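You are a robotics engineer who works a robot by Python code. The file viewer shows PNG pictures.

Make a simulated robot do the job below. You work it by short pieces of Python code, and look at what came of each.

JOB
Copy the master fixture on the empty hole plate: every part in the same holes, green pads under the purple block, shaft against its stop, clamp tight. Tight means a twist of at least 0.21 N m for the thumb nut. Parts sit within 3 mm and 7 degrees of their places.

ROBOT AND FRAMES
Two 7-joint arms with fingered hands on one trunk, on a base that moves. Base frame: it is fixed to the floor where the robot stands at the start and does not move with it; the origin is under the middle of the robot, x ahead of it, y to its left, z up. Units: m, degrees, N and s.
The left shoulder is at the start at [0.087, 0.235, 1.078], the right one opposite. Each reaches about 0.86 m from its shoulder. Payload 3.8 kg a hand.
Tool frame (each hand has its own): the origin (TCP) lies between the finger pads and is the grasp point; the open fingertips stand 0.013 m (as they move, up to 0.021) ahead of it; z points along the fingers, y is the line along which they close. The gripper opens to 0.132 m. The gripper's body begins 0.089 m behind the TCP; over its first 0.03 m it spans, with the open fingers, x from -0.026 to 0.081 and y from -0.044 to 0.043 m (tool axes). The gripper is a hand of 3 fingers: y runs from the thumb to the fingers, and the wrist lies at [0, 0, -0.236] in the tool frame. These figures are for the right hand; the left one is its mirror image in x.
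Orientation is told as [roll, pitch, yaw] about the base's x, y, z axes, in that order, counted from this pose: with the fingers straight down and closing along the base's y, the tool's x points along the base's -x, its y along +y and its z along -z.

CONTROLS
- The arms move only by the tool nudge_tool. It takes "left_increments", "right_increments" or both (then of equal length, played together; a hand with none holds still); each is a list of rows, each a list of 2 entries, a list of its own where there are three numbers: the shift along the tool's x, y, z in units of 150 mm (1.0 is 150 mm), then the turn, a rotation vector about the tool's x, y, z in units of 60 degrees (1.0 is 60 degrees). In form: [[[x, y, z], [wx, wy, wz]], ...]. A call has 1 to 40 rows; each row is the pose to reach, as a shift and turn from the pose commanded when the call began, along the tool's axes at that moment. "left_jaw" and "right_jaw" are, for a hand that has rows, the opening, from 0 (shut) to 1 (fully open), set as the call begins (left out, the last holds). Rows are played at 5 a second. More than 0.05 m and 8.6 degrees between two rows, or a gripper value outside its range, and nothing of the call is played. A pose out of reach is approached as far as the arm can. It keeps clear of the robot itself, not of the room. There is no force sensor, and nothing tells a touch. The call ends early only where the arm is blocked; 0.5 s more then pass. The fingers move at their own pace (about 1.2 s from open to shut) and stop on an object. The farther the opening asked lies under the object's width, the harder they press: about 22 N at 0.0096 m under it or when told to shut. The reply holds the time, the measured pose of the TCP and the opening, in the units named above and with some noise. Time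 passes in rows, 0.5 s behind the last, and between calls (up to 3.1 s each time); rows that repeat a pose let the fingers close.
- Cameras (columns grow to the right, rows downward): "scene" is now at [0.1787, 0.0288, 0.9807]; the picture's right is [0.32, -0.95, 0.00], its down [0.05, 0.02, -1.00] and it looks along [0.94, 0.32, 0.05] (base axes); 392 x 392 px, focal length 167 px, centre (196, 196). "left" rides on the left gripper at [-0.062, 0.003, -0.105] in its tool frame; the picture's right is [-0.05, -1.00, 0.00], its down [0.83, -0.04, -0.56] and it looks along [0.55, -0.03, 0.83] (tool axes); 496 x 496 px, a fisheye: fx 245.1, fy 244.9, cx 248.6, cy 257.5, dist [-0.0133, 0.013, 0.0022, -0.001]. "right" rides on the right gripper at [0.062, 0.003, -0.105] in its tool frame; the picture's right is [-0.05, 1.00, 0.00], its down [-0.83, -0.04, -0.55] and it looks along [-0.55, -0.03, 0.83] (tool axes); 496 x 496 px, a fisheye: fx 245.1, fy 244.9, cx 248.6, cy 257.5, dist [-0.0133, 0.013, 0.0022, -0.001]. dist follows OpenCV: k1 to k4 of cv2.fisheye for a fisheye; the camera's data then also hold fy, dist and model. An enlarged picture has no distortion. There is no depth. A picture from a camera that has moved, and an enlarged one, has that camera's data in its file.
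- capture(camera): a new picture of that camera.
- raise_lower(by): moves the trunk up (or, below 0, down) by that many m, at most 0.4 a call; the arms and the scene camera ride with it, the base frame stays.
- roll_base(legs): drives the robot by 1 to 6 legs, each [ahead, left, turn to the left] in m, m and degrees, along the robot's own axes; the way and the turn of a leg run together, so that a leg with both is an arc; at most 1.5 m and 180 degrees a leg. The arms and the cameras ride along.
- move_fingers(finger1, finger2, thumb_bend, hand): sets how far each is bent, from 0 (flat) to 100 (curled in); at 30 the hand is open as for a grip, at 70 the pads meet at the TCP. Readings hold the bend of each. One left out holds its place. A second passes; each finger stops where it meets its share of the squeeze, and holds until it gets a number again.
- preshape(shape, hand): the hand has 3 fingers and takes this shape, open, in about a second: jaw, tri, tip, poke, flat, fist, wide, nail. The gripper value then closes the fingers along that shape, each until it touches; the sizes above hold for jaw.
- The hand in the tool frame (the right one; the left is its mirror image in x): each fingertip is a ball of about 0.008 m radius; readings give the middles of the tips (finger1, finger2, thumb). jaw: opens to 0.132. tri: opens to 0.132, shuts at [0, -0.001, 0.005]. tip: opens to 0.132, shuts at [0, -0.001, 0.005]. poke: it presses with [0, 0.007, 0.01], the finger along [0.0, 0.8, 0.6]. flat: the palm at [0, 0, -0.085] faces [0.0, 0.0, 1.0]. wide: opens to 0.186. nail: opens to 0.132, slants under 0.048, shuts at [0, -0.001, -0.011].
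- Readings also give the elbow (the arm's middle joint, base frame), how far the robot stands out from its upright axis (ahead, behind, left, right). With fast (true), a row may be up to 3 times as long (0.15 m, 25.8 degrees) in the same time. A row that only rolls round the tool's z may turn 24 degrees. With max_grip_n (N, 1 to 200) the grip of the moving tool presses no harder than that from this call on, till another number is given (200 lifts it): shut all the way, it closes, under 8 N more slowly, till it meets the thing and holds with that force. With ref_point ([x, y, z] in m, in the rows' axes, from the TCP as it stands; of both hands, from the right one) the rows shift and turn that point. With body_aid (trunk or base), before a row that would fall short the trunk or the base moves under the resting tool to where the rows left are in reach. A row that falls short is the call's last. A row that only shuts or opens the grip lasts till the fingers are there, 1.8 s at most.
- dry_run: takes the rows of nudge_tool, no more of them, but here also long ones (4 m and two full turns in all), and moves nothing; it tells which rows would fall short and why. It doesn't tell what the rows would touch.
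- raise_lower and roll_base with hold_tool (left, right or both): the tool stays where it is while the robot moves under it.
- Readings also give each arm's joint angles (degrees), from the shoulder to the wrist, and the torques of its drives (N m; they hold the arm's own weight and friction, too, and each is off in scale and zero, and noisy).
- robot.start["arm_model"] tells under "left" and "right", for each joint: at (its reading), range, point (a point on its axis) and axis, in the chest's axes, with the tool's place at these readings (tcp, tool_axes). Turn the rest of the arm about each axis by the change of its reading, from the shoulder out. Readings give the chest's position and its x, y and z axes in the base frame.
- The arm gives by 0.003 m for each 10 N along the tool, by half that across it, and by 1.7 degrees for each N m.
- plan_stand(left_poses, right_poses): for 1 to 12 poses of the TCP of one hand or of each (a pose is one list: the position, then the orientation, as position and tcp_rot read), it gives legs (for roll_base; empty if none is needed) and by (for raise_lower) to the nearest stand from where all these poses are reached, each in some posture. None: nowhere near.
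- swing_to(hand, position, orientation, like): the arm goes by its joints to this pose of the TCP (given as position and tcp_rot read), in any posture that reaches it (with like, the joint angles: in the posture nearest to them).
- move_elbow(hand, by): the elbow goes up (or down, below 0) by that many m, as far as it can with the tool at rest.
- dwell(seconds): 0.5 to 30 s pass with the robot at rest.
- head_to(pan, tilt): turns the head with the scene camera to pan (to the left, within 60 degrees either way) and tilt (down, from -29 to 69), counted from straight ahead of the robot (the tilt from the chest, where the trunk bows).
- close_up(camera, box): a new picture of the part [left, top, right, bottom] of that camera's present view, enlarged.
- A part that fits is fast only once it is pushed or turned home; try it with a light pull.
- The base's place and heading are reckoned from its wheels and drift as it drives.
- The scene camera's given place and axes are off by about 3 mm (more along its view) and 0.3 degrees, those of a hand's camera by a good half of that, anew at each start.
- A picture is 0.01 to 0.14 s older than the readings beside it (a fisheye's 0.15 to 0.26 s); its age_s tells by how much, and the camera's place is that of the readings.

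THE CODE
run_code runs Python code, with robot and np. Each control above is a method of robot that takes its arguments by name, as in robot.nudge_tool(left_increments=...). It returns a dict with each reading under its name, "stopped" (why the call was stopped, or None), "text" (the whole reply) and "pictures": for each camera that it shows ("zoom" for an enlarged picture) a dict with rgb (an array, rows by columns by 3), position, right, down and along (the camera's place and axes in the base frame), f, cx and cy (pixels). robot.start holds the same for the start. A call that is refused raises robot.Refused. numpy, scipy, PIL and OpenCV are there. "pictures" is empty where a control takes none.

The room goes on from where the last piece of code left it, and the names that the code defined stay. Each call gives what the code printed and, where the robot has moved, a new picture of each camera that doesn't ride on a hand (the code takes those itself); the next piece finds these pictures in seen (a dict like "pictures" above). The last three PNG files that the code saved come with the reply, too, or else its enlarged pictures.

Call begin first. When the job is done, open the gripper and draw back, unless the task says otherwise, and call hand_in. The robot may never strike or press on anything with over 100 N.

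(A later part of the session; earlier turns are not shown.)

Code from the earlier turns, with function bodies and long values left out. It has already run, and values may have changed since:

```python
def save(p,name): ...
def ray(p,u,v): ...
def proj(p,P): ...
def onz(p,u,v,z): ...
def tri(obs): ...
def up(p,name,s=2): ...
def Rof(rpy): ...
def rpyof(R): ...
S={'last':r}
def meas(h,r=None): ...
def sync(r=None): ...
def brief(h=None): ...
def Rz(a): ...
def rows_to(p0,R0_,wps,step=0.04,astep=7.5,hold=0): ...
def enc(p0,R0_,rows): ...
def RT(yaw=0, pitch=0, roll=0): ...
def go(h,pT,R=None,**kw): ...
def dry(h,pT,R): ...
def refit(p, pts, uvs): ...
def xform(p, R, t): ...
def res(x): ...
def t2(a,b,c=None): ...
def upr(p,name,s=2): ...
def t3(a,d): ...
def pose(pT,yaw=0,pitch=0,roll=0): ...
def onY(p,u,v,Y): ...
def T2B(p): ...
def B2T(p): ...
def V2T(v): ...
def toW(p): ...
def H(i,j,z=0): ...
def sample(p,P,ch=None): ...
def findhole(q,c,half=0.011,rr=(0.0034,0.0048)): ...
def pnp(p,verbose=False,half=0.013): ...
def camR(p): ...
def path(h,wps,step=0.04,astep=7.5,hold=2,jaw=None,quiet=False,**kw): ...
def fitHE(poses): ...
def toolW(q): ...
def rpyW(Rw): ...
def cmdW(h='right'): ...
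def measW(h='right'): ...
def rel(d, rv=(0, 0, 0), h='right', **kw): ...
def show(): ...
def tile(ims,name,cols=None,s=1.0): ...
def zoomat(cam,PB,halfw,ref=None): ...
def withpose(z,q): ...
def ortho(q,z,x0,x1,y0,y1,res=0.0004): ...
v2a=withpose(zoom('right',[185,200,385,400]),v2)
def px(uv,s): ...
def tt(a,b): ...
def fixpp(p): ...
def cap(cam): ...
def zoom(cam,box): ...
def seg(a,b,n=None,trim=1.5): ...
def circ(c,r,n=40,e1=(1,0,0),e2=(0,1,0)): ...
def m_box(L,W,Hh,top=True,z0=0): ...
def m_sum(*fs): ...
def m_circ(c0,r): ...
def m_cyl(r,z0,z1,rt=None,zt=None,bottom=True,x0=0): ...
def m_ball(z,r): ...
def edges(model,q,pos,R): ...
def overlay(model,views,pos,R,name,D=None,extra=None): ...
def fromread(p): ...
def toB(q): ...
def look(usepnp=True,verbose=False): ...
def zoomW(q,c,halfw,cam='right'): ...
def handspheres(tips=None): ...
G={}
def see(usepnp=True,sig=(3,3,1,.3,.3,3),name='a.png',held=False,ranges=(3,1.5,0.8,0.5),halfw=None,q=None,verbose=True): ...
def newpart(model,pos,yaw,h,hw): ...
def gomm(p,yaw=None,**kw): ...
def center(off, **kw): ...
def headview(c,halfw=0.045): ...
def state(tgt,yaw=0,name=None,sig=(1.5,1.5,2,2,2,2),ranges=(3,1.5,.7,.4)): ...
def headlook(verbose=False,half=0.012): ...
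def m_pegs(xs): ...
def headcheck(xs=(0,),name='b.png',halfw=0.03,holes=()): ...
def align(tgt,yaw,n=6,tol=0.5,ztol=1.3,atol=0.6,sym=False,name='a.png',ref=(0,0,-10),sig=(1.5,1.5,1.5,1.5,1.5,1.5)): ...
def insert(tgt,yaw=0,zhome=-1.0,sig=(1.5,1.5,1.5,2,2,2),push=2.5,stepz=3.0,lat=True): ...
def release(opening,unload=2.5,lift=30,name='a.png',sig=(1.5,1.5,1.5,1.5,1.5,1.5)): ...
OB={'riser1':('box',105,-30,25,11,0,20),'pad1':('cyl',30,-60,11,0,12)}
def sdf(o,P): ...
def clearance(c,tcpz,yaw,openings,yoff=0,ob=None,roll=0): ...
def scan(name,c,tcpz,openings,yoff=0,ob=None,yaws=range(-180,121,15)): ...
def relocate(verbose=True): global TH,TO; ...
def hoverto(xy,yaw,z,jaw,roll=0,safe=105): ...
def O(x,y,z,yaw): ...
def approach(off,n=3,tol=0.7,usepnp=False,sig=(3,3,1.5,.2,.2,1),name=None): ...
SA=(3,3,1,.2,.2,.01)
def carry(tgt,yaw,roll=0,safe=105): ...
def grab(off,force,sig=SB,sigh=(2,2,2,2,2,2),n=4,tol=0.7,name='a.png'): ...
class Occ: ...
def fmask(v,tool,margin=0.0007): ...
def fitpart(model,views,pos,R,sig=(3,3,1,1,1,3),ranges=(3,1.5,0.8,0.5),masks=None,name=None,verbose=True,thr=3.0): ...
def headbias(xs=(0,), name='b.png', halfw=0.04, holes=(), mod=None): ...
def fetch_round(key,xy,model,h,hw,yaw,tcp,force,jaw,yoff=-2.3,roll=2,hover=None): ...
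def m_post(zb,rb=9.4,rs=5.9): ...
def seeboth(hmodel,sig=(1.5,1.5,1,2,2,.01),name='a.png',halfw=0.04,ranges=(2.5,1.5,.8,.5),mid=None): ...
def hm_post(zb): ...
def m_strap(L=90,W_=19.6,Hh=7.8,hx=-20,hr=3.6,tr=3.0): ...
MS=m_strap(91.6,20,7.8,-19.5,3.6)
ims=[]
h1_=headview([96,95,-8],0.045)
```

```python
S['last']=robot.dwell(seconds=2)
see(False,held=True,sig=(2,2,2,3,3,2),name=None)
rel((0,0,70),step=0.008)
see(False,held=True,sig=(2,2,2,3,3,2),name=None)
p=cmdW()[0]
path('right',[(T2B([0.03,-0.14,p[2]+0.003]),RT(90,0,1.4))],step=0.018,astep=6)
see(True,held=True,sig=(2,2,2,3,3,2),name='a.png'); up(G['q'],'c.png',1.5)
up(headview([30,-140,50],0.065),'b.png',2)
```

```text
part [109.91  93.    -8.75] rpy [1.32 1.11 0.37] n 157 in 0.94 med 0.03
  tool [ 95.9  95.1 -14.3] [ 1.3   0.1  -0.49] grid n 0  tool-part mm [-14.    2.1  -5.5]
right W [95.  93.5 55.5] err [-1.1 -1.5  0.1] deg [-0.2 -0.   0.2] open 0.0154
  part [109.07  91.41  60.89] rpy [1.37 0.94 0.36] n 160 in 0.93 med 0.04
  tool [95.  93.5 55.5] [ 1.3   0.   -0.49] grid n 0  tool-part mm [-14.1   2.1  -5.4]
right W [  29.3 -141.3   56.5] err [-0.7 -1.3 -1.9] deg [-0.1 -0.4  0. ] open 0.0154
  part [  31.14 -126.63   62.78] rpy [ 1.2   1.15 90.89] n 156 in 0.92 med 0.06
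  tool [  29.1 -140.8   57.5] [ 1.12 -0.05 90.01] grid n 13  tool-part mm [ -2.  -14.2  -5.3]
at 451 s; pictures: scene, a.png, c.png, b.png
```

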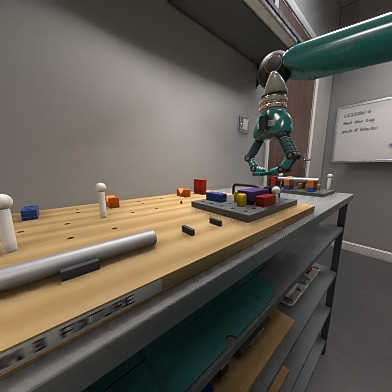

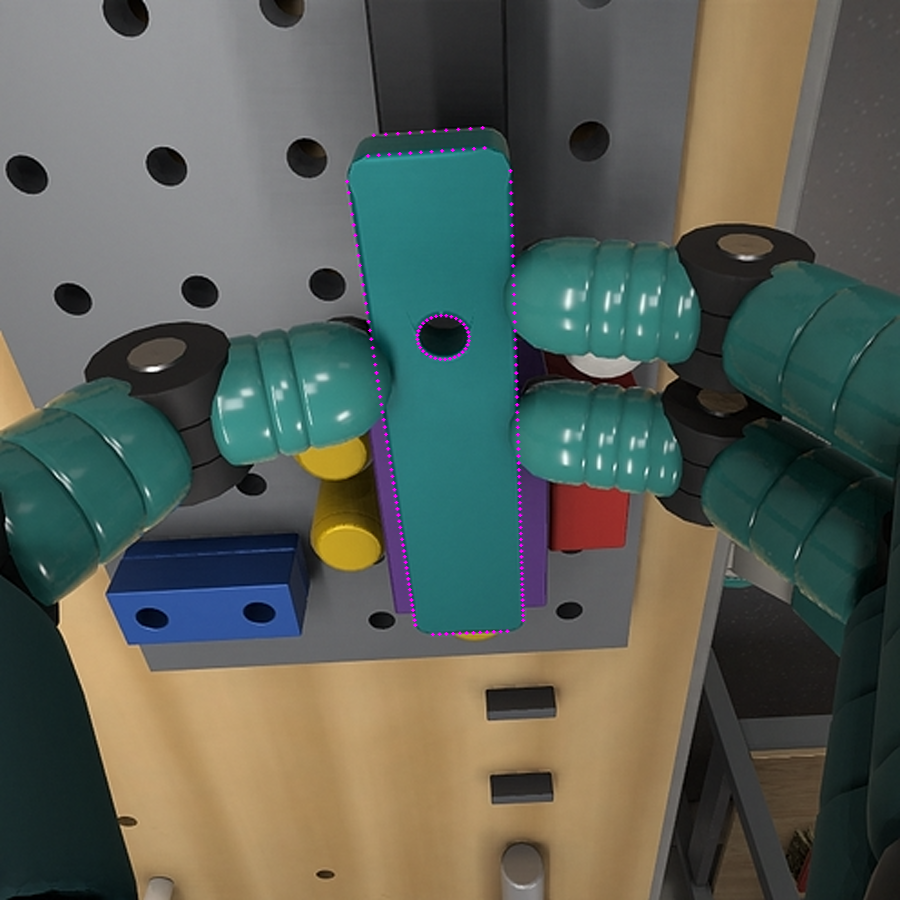

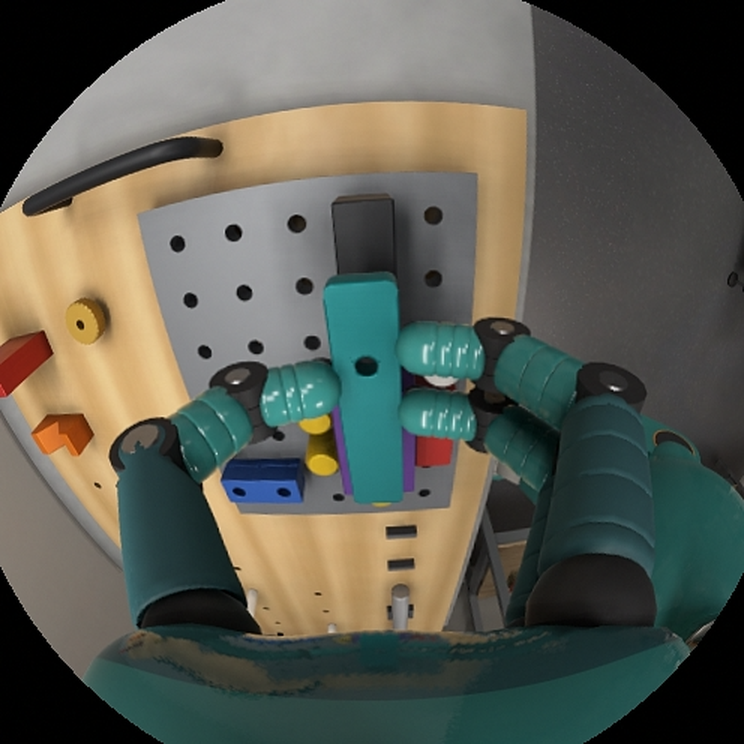

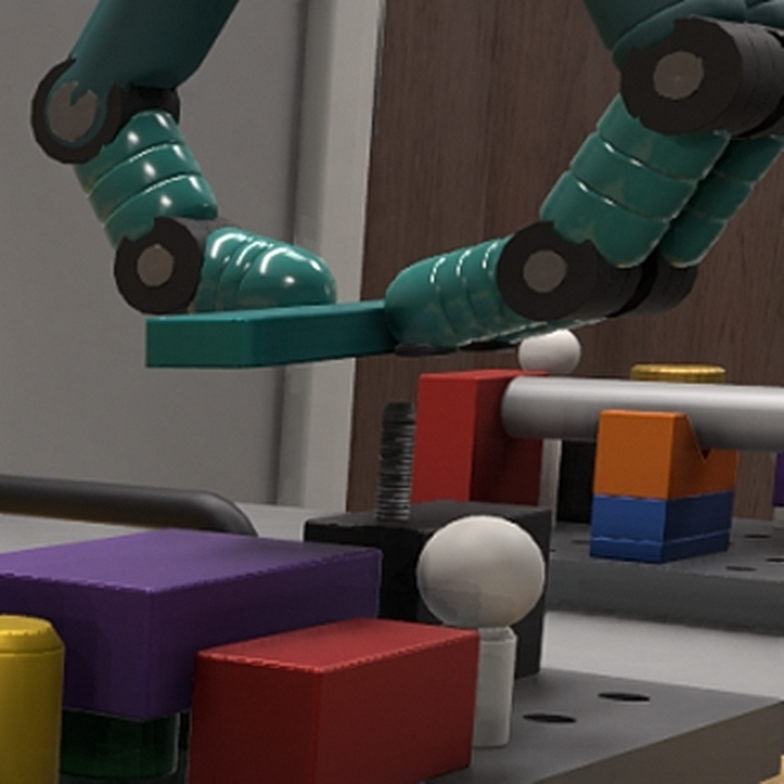

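```python
SS=(1.5,1.5,1,1.5,1.5,1.5)
align([30.4,-130.8,56],90,name='a.png',ref=(-19.5,0,0),tol=0.6,atol=0.8,sig=SS)
b=headbias(mod=MS,halfw=0.045,name='b.png')
hq=headlook(); hz=zoomW(hq,np.array([.03,-.15,.045]),0.03,'scene')
ps,_=fitpart(m_sum(m_cyl(3,1,18,bottom=False),m_circ((0,0,19.8),2.0)),[hz],[0.0304,-0.1503,0.032],np.eye(3),sig=(1,1,1,.1,.1,.01),ranges=(1.2,.8,.5),name='c.png')
```

```text
it 0 err mm [-1.03 -4.16 -7.19] deg [ 1.15 -1.21 -0.87] grid 13
 it 1 err mm [ 0.16 -0.89 -1.64] deg [ 0.01 -0.44 -0.31] grid 12
 it 2 err mm [-0.38 -0.81 -0.4 ] deg [-0.03 -0.56 -0.3 ] grid 12
 it 3 err mm [ 0.27 -0.2  -0.22] deg [-0.42 -0.52 -0.34] grid 12
  head shift [ 0.2   0.14 -0.71] along ray -0.85 rest [-0.02 -0.01 -0.01] bias [ 0.02  0.52 -0.68]
  part [  30.12 -150.44   32.02] rpy [ 0. -0. -0.] n 34 in 0.76 med 0.11
at 453 s; pictures: scene, a.png, b.png, c.png
```

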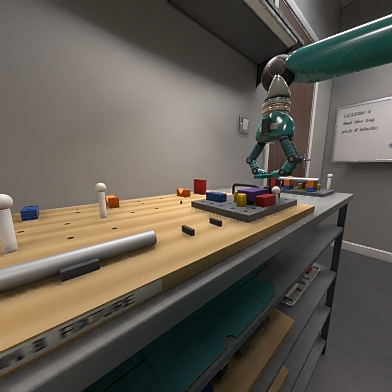

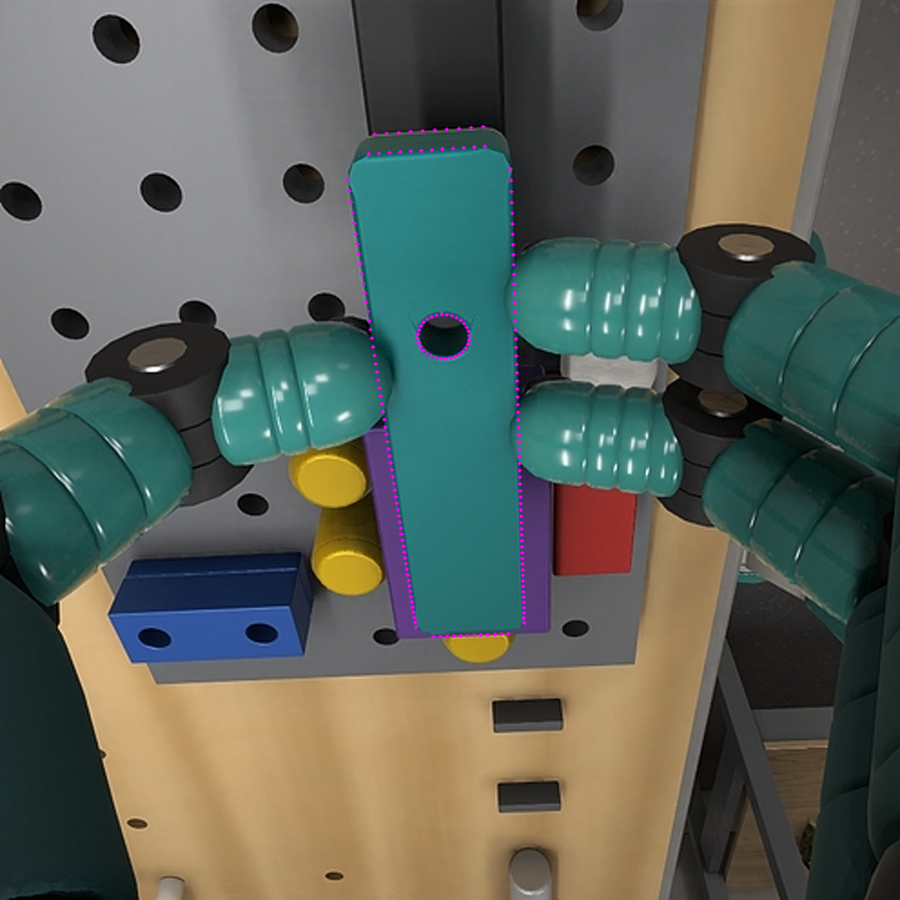

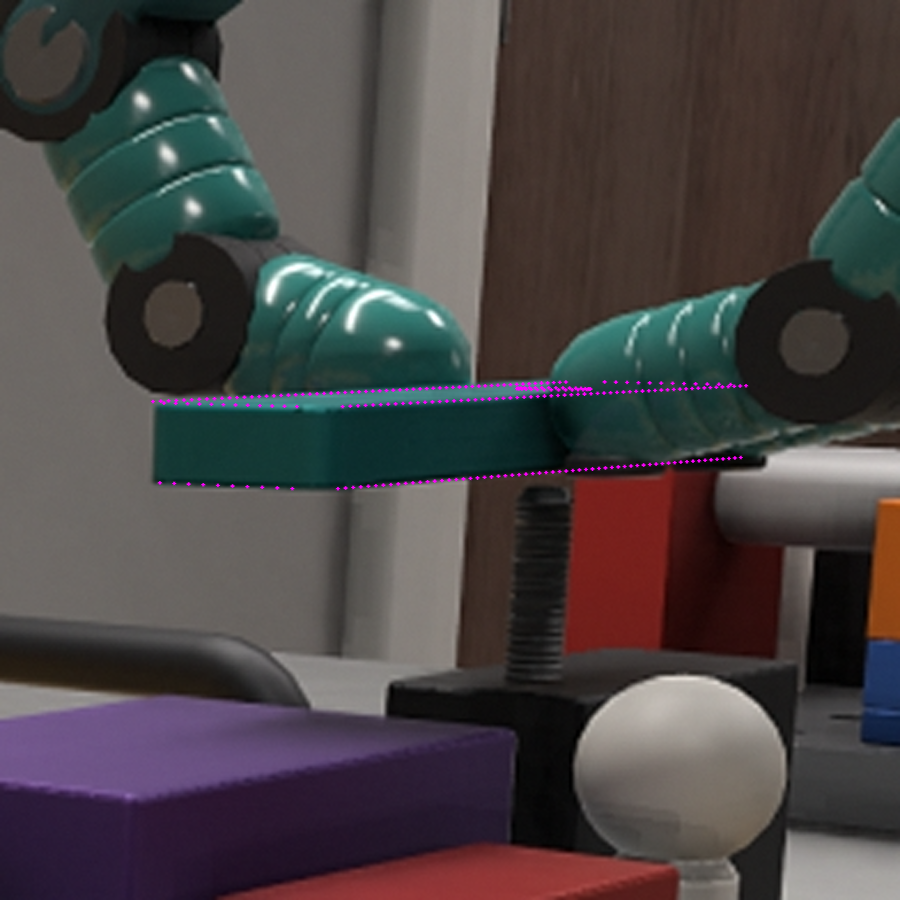

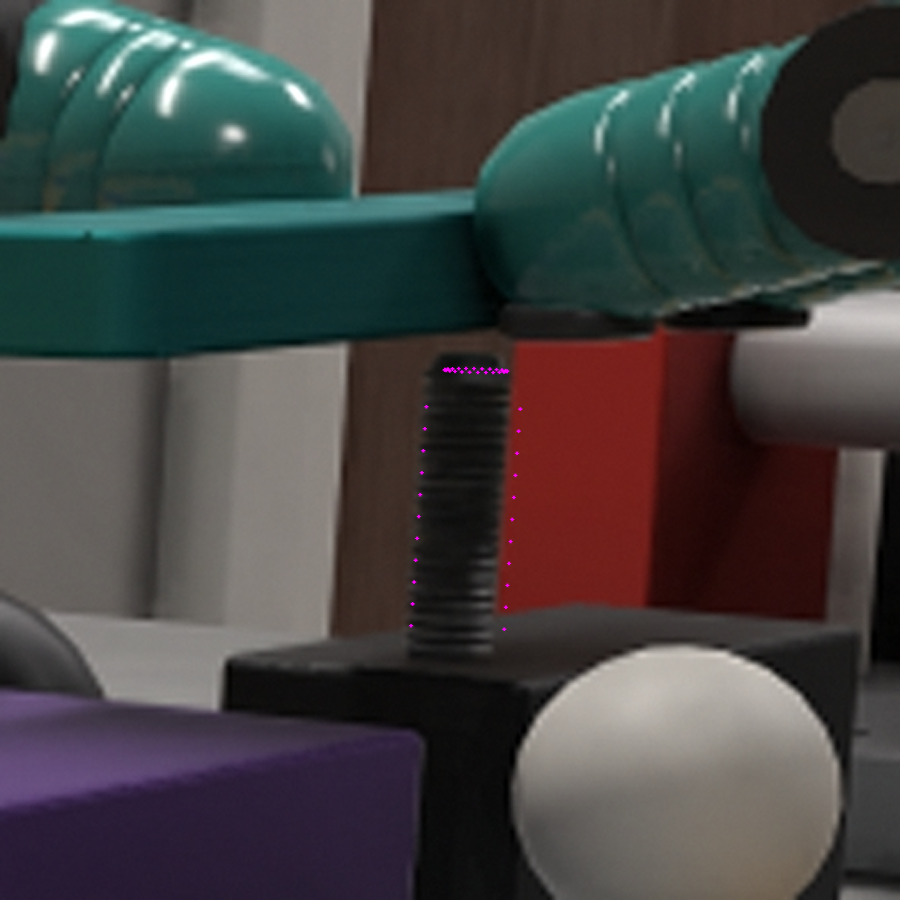

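```python
tgt=np.array([30.4,-131.0,32.7])
align(tgt+[0,0,22.3],90,name=None,ref=(-19.5,0,0),tol=0.45,atol=0.9,sig=SS,ztol=0.8)
e=state(tgt,90,sig=SS); tp0=(G['tool'][0]-G['pos'])[2]*1000
for k in range(5):
    rel((*(-0.4*np.clip(e[:2],-1,1)),-1.3),step=0.0013,quiet=True); e=state(tgt,90,sig=(1.5,1.5,1.5,2,2,1.5))
    if tp0-(G['tool'][0]-G['pos'])[2]*1000>0.9: print('slip'); break
up(headview([30,-145,50],0.04),'b.png',2)
```

```text
it 0 err mm [ 0.26 -0.42 -1.23] deg [-0.43 -0.49 -0.34] grid 12
 it 1 err mm [-1.11 -0.46 -1.08] deg [-0.54 -0.53 -0.33] grid 12
 it 2 err mm [-0.99 -0.3   0.35] deg [-1.62 -0.7  -0.44] grid 12
 it 3 err mm [-0.81  0.46  0.58] deg [1.36 0.12 0.19] grid 12
 it 4 err mm [ 0.12 -0.18 -0.12] deg [ 0.43 -0.39  0.19] grid 12
  part-tgt [-0.11  0.42 22.82] rpy [ 1.2  0.6 -0. ] tool-part [ -2.1 -14.3  -6. ] tool-cmd [-0.1 -0.2 -0.5] grid 12 tq [4.22, 3.08, 5.28, -1.32]
  part-tgt [-1.08  0.14 22.28] rpy [ 2.2  0.5 -0.6] tool-part [ -1.9 -14.3  -6.3] tool-cmd [-1.  -0.4  0. ] grid 11 tq [3.92, 3.03, 6.02, -1.13]
  part-tgt [ 0.21  0.35 21.14] rpy [ 3.   0.3 -0.6] tool-part [ -1.8 -14.7  -7. ] tool-cmd [ 0.  -0.5 -0.5] grid 12 tq [4.04, 2.66, 5.42, -1.48]
slip
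at 458 s; pictures: scene, b.png
```

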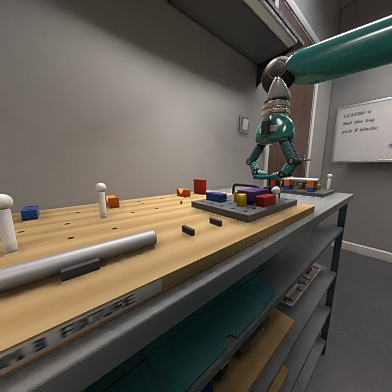

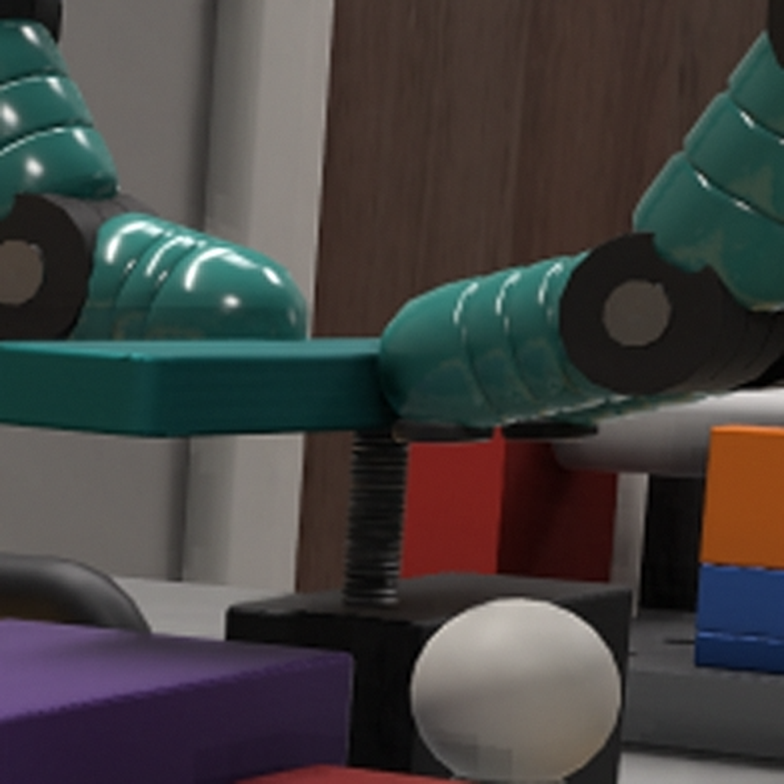

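```python
print(rpyW(G['tool'][1]),S['last']['right_fingertips'])
seeboth(MS,sig=(1.5,1.5,2,3,3,1.5),halfw=0.06)
print('hole bottom',(G['pos']+G['R']@[-.0195,0,0])*1000)
up(zoomW(G['q'],G['pos']+G['R']@[-.0195,0,0.008],0.015),'b.png',1.5)
```

```text
[-0.13162939 -0.66944638 88.99095437] [[0.0124, 0.0144, -0.0097], [-0.013, 0.0143, -0.0109], [-0.0002, -0.019, -0.0125]]
  part [  31.01 -130.54   53.1 ] rpy [-2.44 -1.73 89.25] n 274 in 0.90 med 0.06
hole bottom [  30.75437416 -150.02648633   52.50850483]
at 458 s; pictures: a.png, b.png
```

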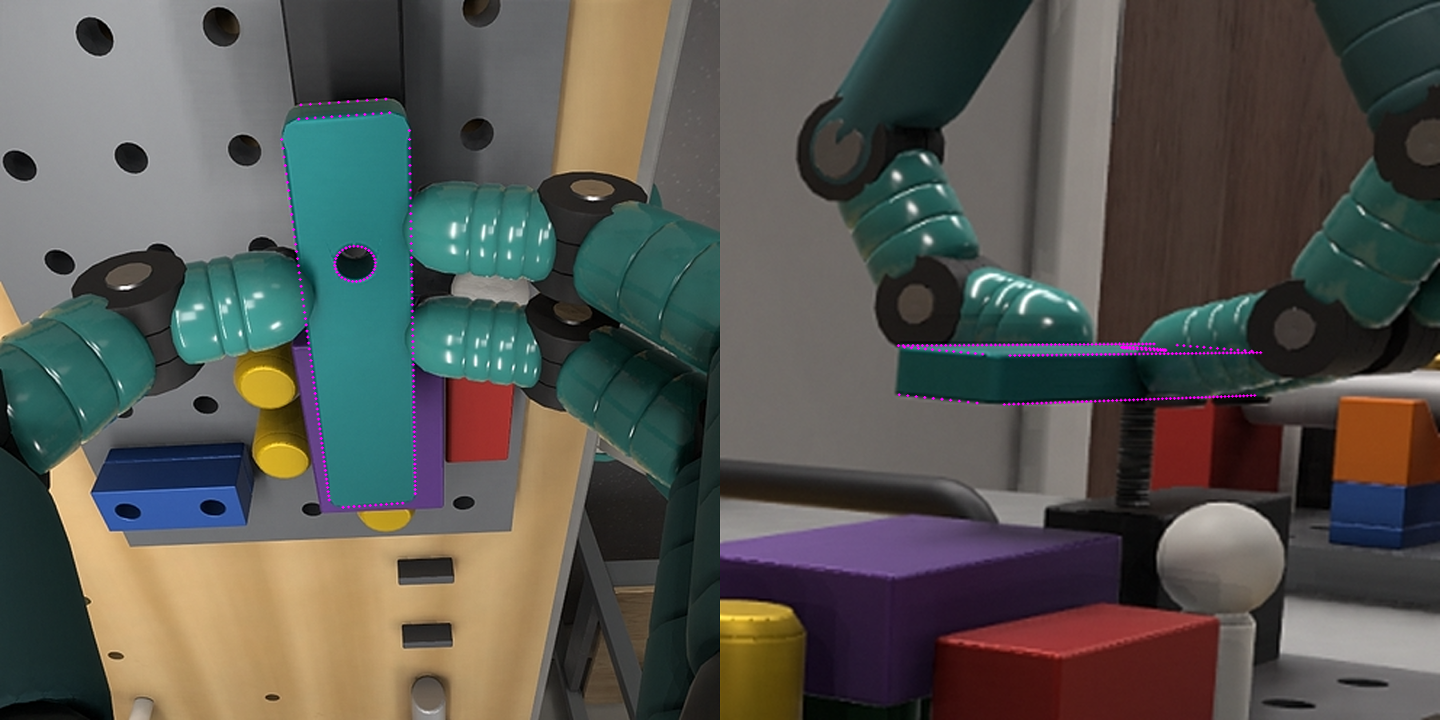

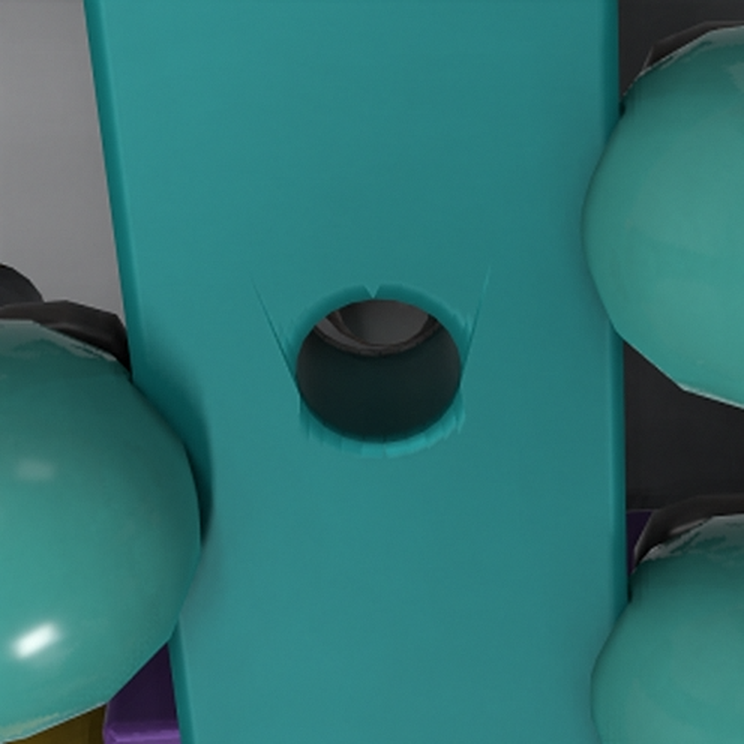

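```python
def holepos(): return (G['pos']+G['R']@[-.0195,0,0])*1000
stud=np.array([30.4,-150.3])
SS2=(1,1,1,1,1,1)
for k in range(3):
    e=holepos()[:2]-stud
    rel((*(-0.4*np.clip(e,-1,1)),-2.2),(-0.5,0.3,0.2),step=0.0015,quiet=True); state(tgt,90,sig=SS2); print('   hole',holepos().round(1))
up(zoomW(G['q'],G['pos']+G['R']@[-.0195,0,0.008],0.015),'a.png',1.5)
up(headview([30,-135,45],0.05),'b.png',2)
```

```text
part-tgt [ 0.53  0.56 17.56] rpy [ 0.9 -2.4 -0.2] tool-part [ -2.4 -14.8  -5.6] tool-cmd [-0.1 -0.2 -0.5] grid 11 tq [4.0, 3.76, 5.87, -1.43]
   hole [  30.9 -149.9   49.9]
  part-tgt [ 0.87  0.92 14.75] rpy [-0.7 -1.9  0.1] tool-part [ -2.3 -14.7  -4.9] tool-cmd [ 0.5  0.4 -0.4] grid 12 tq [4.25, 2.67, 6.09, -1.36]
   hole [  31.3 -149.6   47.7]
  part-tgt [ 0.42  0.17 13.11] rpy [-1.7 -1.9  0.2] tool-part [ -2.3 -14.6  -4.8] tool-cmd [ 0.4 -0.   0.3] grid 12 tq [3.87, 3.34, 5.65, -1.61]
   hole [  30.9 -150.3   46.4]
at 461 s; pictures: scene, a.png, b.png
```

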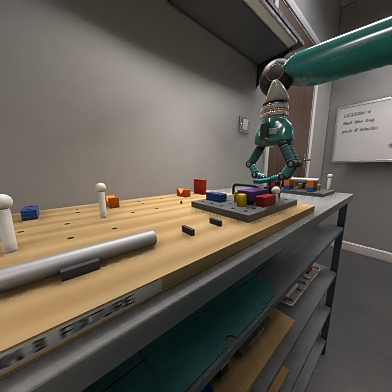

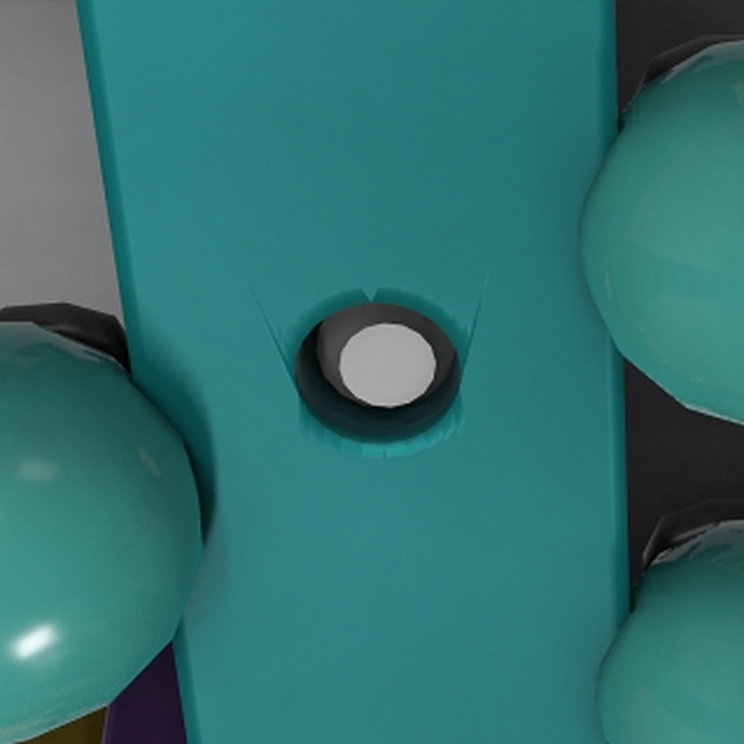

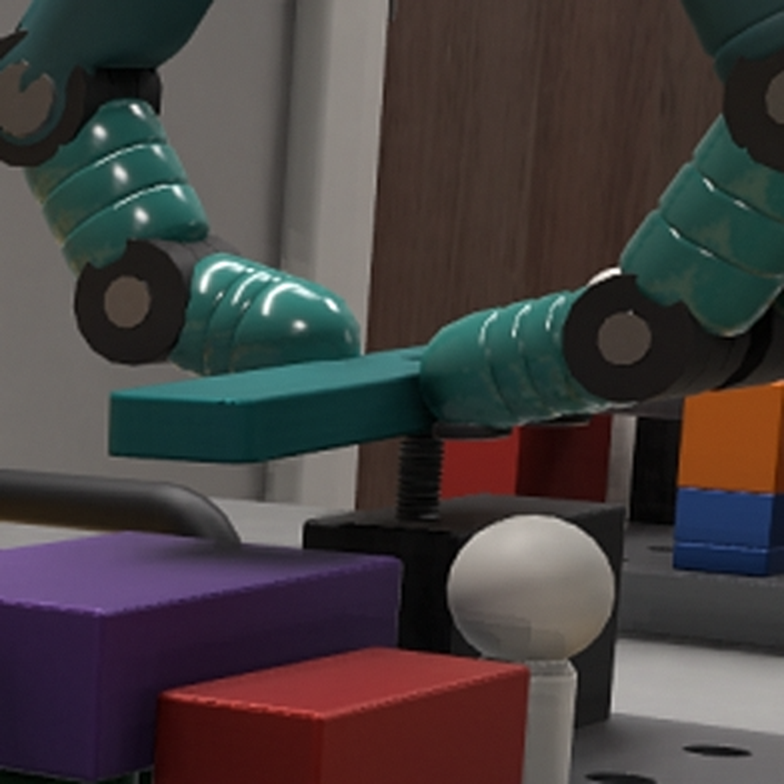

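```python
for k in range(7):
    e=holepos()[:2]-stud; zz=G['pos'][2]*1000
    if zz<34.2: break
    rel((*(-0.4*np.clip(e,-1,1)),-min(2.4,zz-33.2)),(0.35 if k<3 else 0,0.3 if k<3 else 0,0),step=0.0015,quiet=True); state(tgt,90,sig=SS2); print('   hole',holepos().round(1))
up(headview([30,-135,38],0.05),'b.png',2)
```

```text
part-tgt [0.04 0.15 9.05] rpy [-1.6 -1.6  0.6] tool-part [ -2.2 -14.5  -4.8] tool-cmd [ 0.3  0.1 -1.4] grid 11 tq [4.32, 3.45, 5.85, -1.47]
   hole [  30.6 -150.3   42.3]
  part-tgt [-0.02  1.07  7.41] rpy [-1.6 -1.   0.6] tool-part [ -2.2 -14.3  -4.9] tool-cmd [ 0.3  1.2 -0.7] grid 11 tq [3.63, 3.49, 5.5, -1.22]
   hole [  30.6 -149.4   40.7]
  part-tgt [-0.61  0.53  5.86] rpy [-1.5 -0.5  0.7] tool-part [ -2.2 -14.2  -4.9] tool-cmd [-0.2  1.1  0.1] grid 12 tq [3.69, 2.8, 5.63, -1.48]
   hole [  30.  -150.    39.1]
  part-tgt [0.21 0.28 3.46] rpy [-1.4 -0.4  0.6] tool-part [ -2.2 -14.3  -5. ] tool-cmd [ 0.5  0.9 -0. ] grid 12 tq [3.96, 3.14, 5.57, -0.84]
   hole [  30.8 -150.2   36.6]
  part-tgt [0.22 0.29 1.06] rpy [-1.5 -0.3  0.5] tool-part [ -2.2 -14.2  -4.9] tool-cmd [0.7 1.  0.1] grid 13 tq [3.77, 3.26, 5.7, -1.39]
   hole [  30.8 -150.2   34.3]
at 465 s; pictures: scene, b.png
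```

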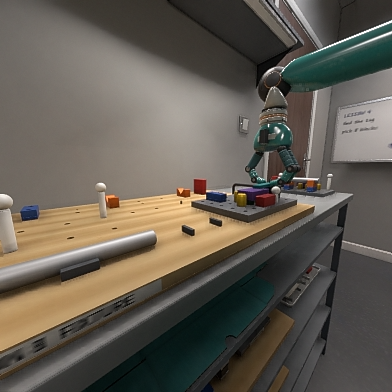

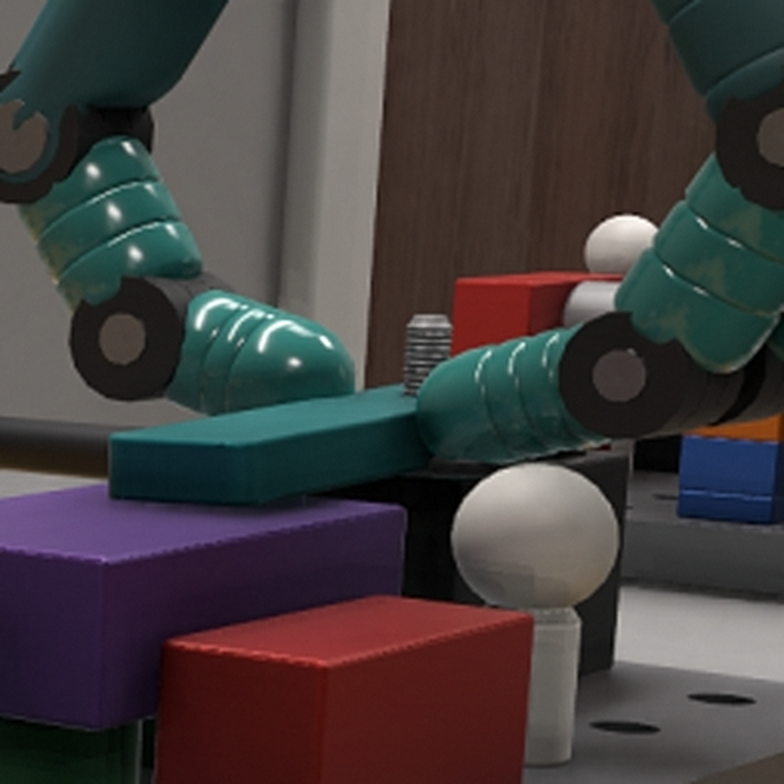

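```python
rel((0,0,-0.6),quiet=True,hold=1)
rel((0,0,0),jaw=28/132,hold=7); print(S['last']['right_fingertips'])
rel((0,0,40),step=0.006)
see(True,sig=(2,2,2,1.5,1.5,3),name='a.png')
up(headview([30,-135,38],0.05),'b.png',2)
```

```text
right W [  29.5 -146.2   27.2] err [ 1.7 -0.3 -0.9] deg [-0.1 -0.1  0.2] open 0.0263
[[0.0119, 0.0218, -0.0102], [-0.0126, 0.0213, -0.0109], [0.0003, -0.0234, -0.0111]]
right W [  27.7 -146.6   68.3] err [-0.1 -0.7  0.2] deg [-0.1 -0.1  0.3] open 0.0263
  part [  30.89 -130.71   32.43] rpy [-0.14  0.62 90.05] n 172 in 0.97 med 0.03
  tool [  27.5 -144.9   67.8] [ 1.43 -0.3  89.79] grid n 14  tool-part mm [ -3.4 -14.2  35.4]
at 470 s; pictures: scene, a.png, b.png
```

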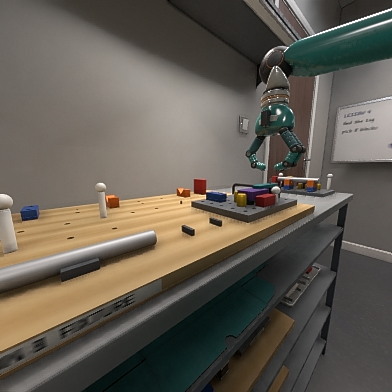

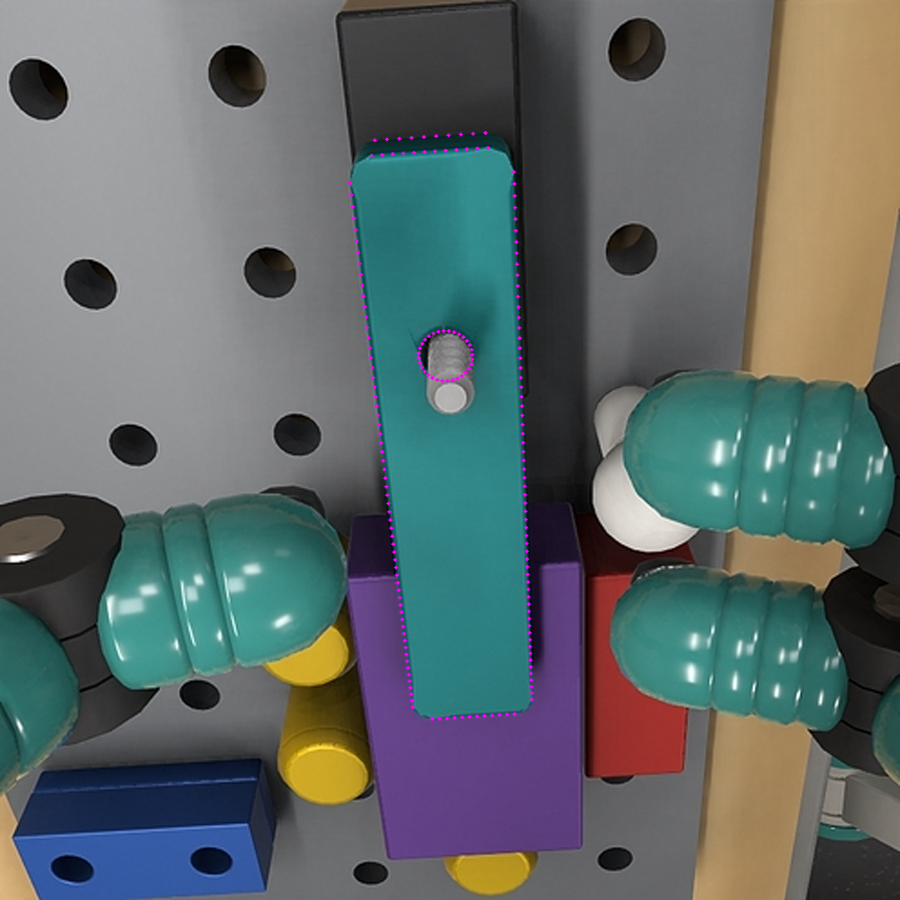

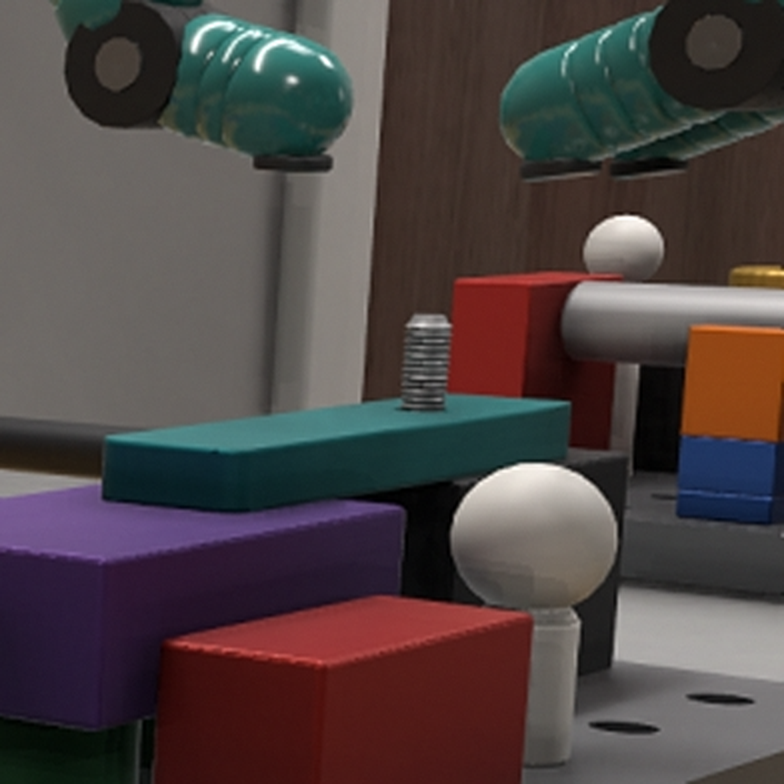

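```python
rel((0,0,35),step=0.012,quiet=True)
r=robot.preshape(shape='jaw',hand='right'); S['last']=r
OB['strap']=('box',30.5,-131,10,46,32,40)
def m_nut(R_=14.0,Hh=15.5,z0=5.5,rb=3.1):
    return m_sum(m_cyl(R_,z0,Hh-0.7,bottom=True),m_circ((0,0,Hh),rb),lambda c:[circ((0,0,Hh),R_-1.0,48)])
X=onz(v2a,*px((154,342),2.2),-0.0005); print(X)
newpart(m_nut(),[X[0]*1000,X[1]*1000,-16],0,16,28)
hoverto(X[:2]*1000,0,35,42,safe=100)
see(True,sig=(4,4,1,.2,.2,.01),ranges=(5,3,1.5,.8,.5))
hq=headlook(); hz=zoomW(hq,G['pos']+[0,0,.008],0.03,'scene'); overlay(G['model'],[hz],G['pos'],G['R'],'b.png')
```

```text
[ 0.20411768 -0.14699921 -0.0005    ]
right W [ 205.6 -146.    35.6] err [1.5 1.  0.6] deg [-0.   0.2  0.2] open 0.0405
  part [ 203.88 -147.33  -15.75] rpy [ 0.   -0.01 -0.  ] n 96 in 0.84 med 0.12
  tool [ 204.2 -145.7   34.8] [-0.18  0.43  0.22] grid n 10  tool-part mm [ 0.3  1.6 50.6]
at 476 s; pictures: scene, a.png, b.png
```

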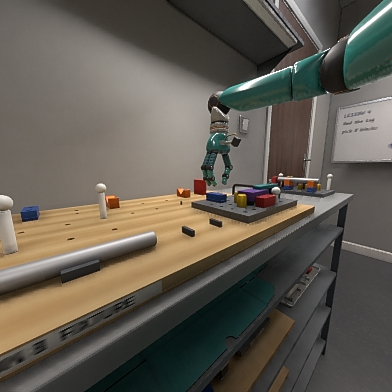

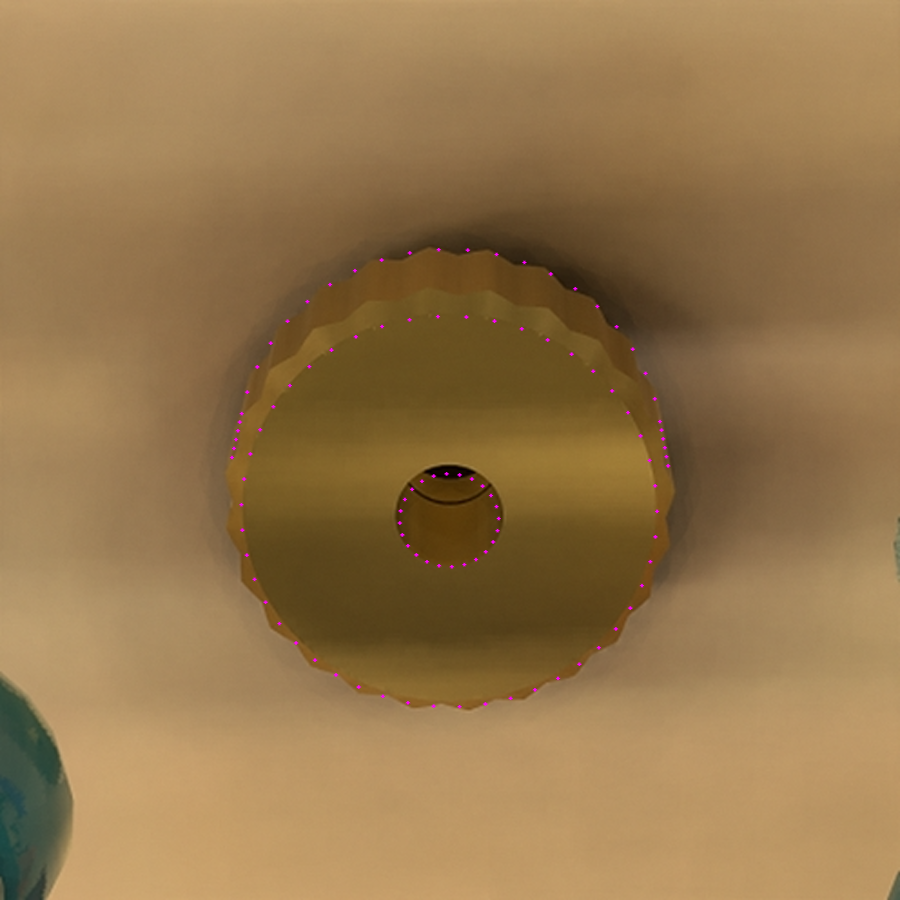

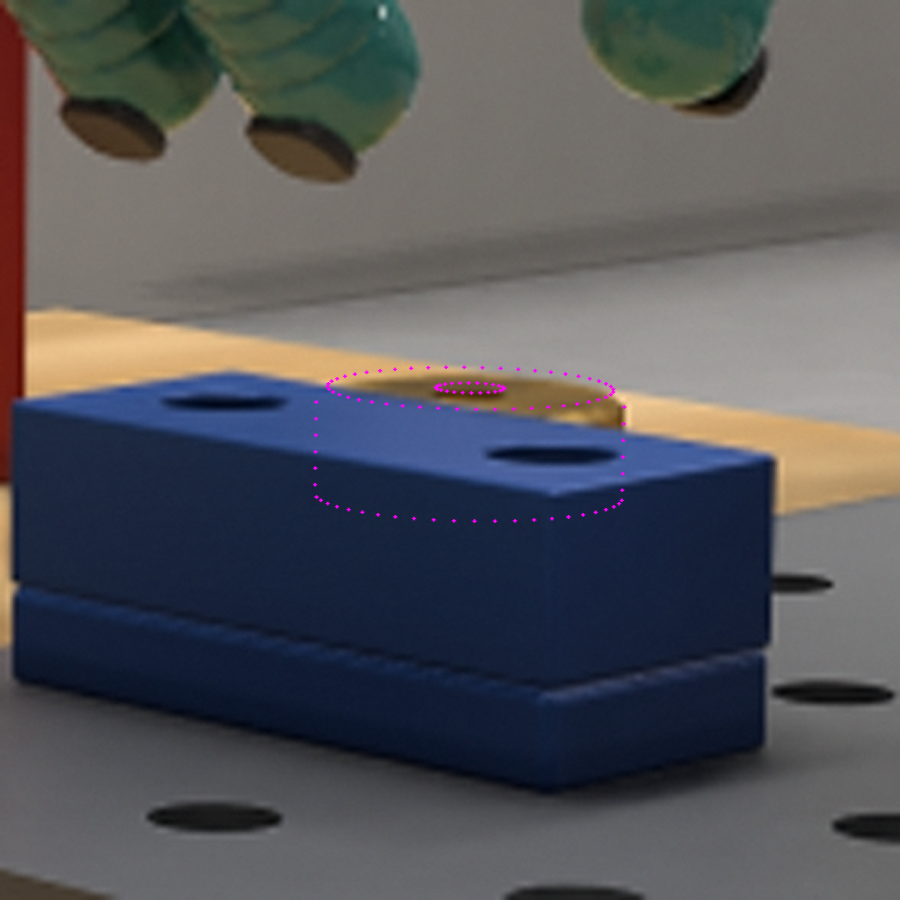

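```python
def m_nut(R_=13.9,Hh=15.0,z0=5.2,rb=3.4,rt=13.0):
    return m_sum(m_cyl(R_,z0,Hh-1.0,bottom=True),lambda c:[circ((0,0,Hh),rb,40),circ((0,0,Hh),rt,48)])
MN=m_nut(); G['model']=MN
see(True,sig=(2,2,1,.1,.1,.01),name=None)
rel((0,0,0),(2.5,0,0),jaw=36/132,hold=4,quiet=True); see(True,sig=(2,2,1,.1,.1,.01),name=None)
approach(O(-0.9,-2.2,16.5,0),n=3,sig=SA)
approach(O(-0.9,-2.2,13.6,0),n=2,sig=SA)
rel((0,0,0),jaw=0,hold=8,max_grip_n=8); print(S['last']['right_fingertips'])
see(False,sig=(3,3,1,.5,.5,.01),name=None)
rel((0,0,22),step=0.004); print(S['last']['right_fingertips'])
see(False,held=True,sig=(2,2,2,1.5,1.5,.01),name='a.png')
up(headview(G['pos']*1000+[0,0,8],0.035),'b.png',2)
```

```text
part [ 203.88 -147.3   -15.9 ] rpy [ 0.   -0.01 -0.  ] n 111 in 0.86 med 0.04
  tool [ 204.2 -145.7   34.8] [-0.19  0.44  0.22] grid n 10  tool-part mm [ 0.3  1.6 50.7]
  part [ 203.98 -147.28  -15.99] rpy [ 0.   -0.01 -0.  ] n 105 in 0.85 med 0.03
  tool [ 203.1 -145.8   34.9] [2.31 0.01 0.26] grid n 10  tool-part mm [-0.9  1.5 50.9]
  approach err [-1.1 -0.7  1.1] meas-cmd z 1.4
  approach err [ 0.1 -0.4 -1. ] meas-cmd z -0.5
  approach err [-0.3  1.2 -1.1] meas-cmd z -1.3
  approach err [-0.1 -0.3  1.3] meas-cmd z -0.3
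  approach err [0.3 0.6 0.3] meas-cmd z -0.1
right W [ 204.2 -150.3   -1.4] err [-0.7 -0.1 -0.2] deg [-0.1 -0.   0.2] open 0.0215
[[0.012, 0.0198, 0.005], [-0.0122, 0.0187, 0.005], [0.0002, -0.017, 0.0036]]
  part [ 204.97 -146.93  -14.97] rpy [-0.03 -0.05  0.  ] n 94 in 0.97 med 0.03
  tool [ 204.2 -150.3   -1.4] [ 2.4  -0.    0.21] grid n 0  tool-part mm [-0.8 -3.4 13.6]
right W [ 206.2 -149.9   20.3] err [ 1.3  0.3 -0.5] deg [-0.1 -0.   0.2] open 0.0215
[[0.012, 0.0198, 0.005], [-0.0122, 0.0187, 0.005], [0.0002, -0.017, 0.0036]]
  part [ 206.92 -146.51    6.89] rpy [-0.11 -0.15  0.  ] n 94 in 0.95 med 0.03
  tool [ 206.2 -149.9   20.3] [ 2.4  -0.    0.21] grid n 0  tool-part mm [-0.7 -3.4 13.4]
at 486 s; pictures: scene, a.png, b.png
```

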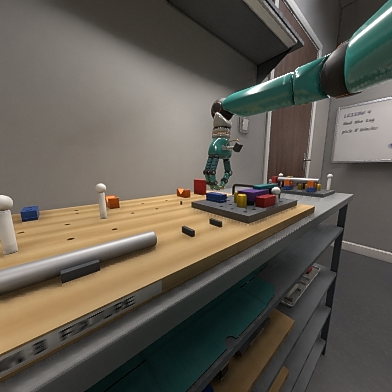

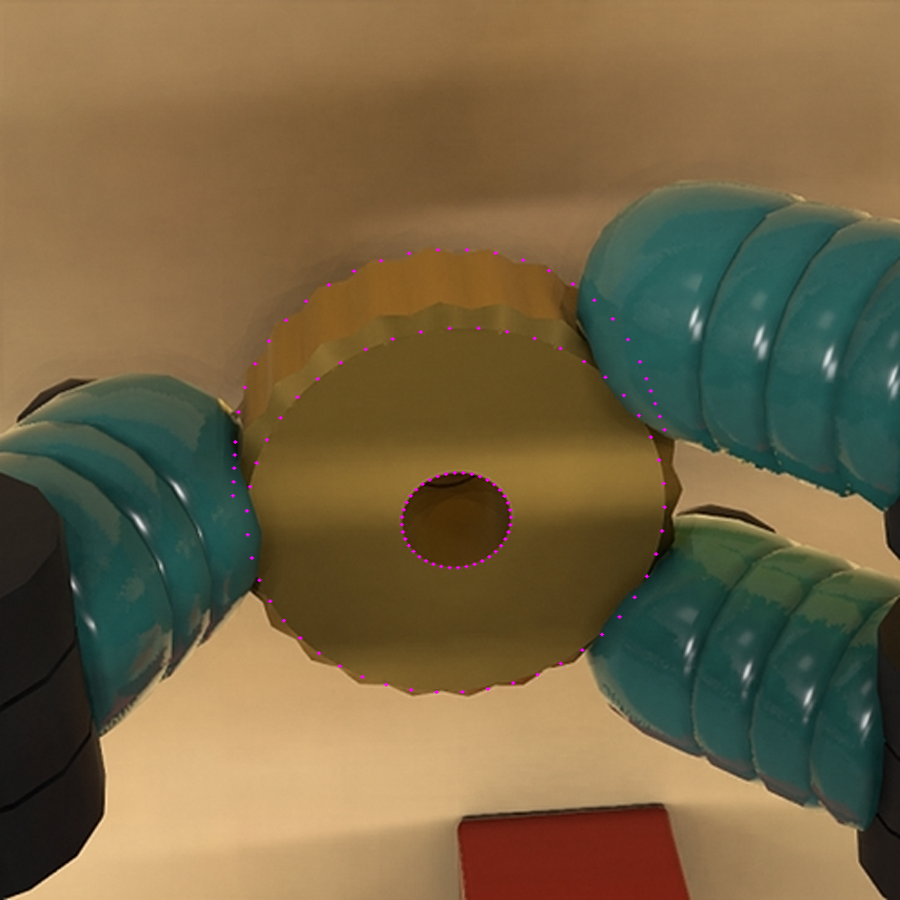

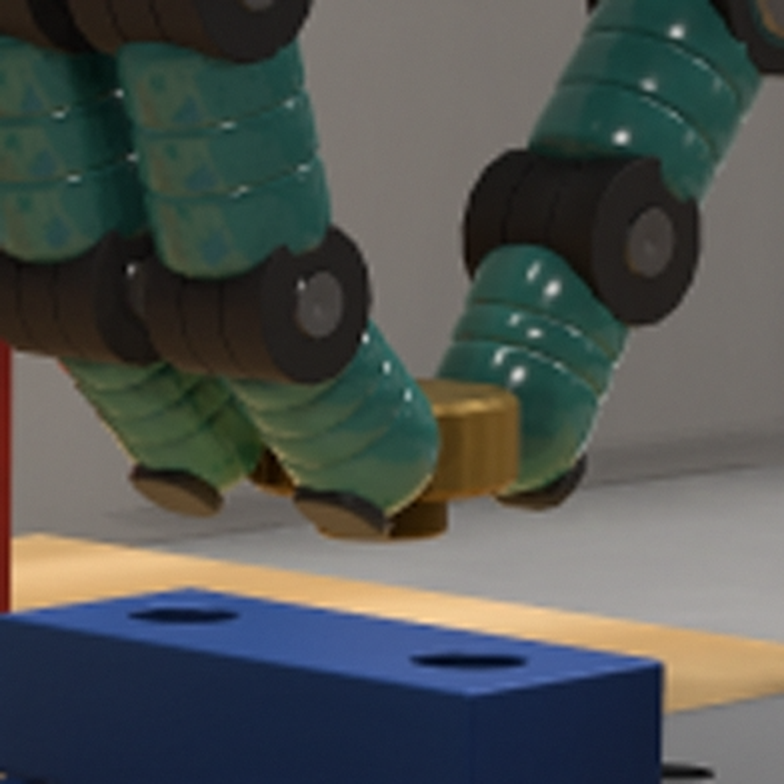

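```python
carry((30.4,-150.3,66),85,roll=2.5,safe=90); brief('right')
SN=(1.5,1.5,1,.7,.7,.01)
align([30.4,-150.3,57],0,sym=True,atol=1.0,sig=SN,name=None,ref=(0,0,0),tol=0.7)
HN=m_sum(m_cyl(13.9,5.2,14,bottom=True),m_cyl(6.4,0,4,bottom=True),lambda c:[circ((0,0,15),13,48)])
seeboth(HN,sig=(1.5,1.5,2,2,2,.01),halfw=0.03,mid=np.array([0,0,.002]),ranges=(1.5,.8,.5))
```

```text
right W [  34.4 -153.7   79.6] err [ 0.6 -2.4  0.2] deg [-0.  -0.2 -0.1] open 0.0215
right [0.6815, -0.1023, 0.9557] [2.3, 0.0, 101.7] open 0.0215 q [108.8, 120.2, -75.9, 111.3, 109.8, -93.6, -156.9] elb [0.4331, -0.2463, 1.173]
base [0.1842, 0.2478, 17.4] chest [0.2239, 0.2594, 1.0714] t 490.2 stopped None
 it 0 err mm [-1.18  0.56 -8.4 ] deg [-0.16  0.28  0.  ] grid 11
 it 1 err mm [ 0.17  0.46 -0.66] deg [-0.11  0.2   0.  ] grid 12
  part [  30.33 -150.91   57.89] rpy [-0.53 -0.04 84.69] n 137 in 0.78 med 0.05
at 491 s; pictures: scene, a.png
```

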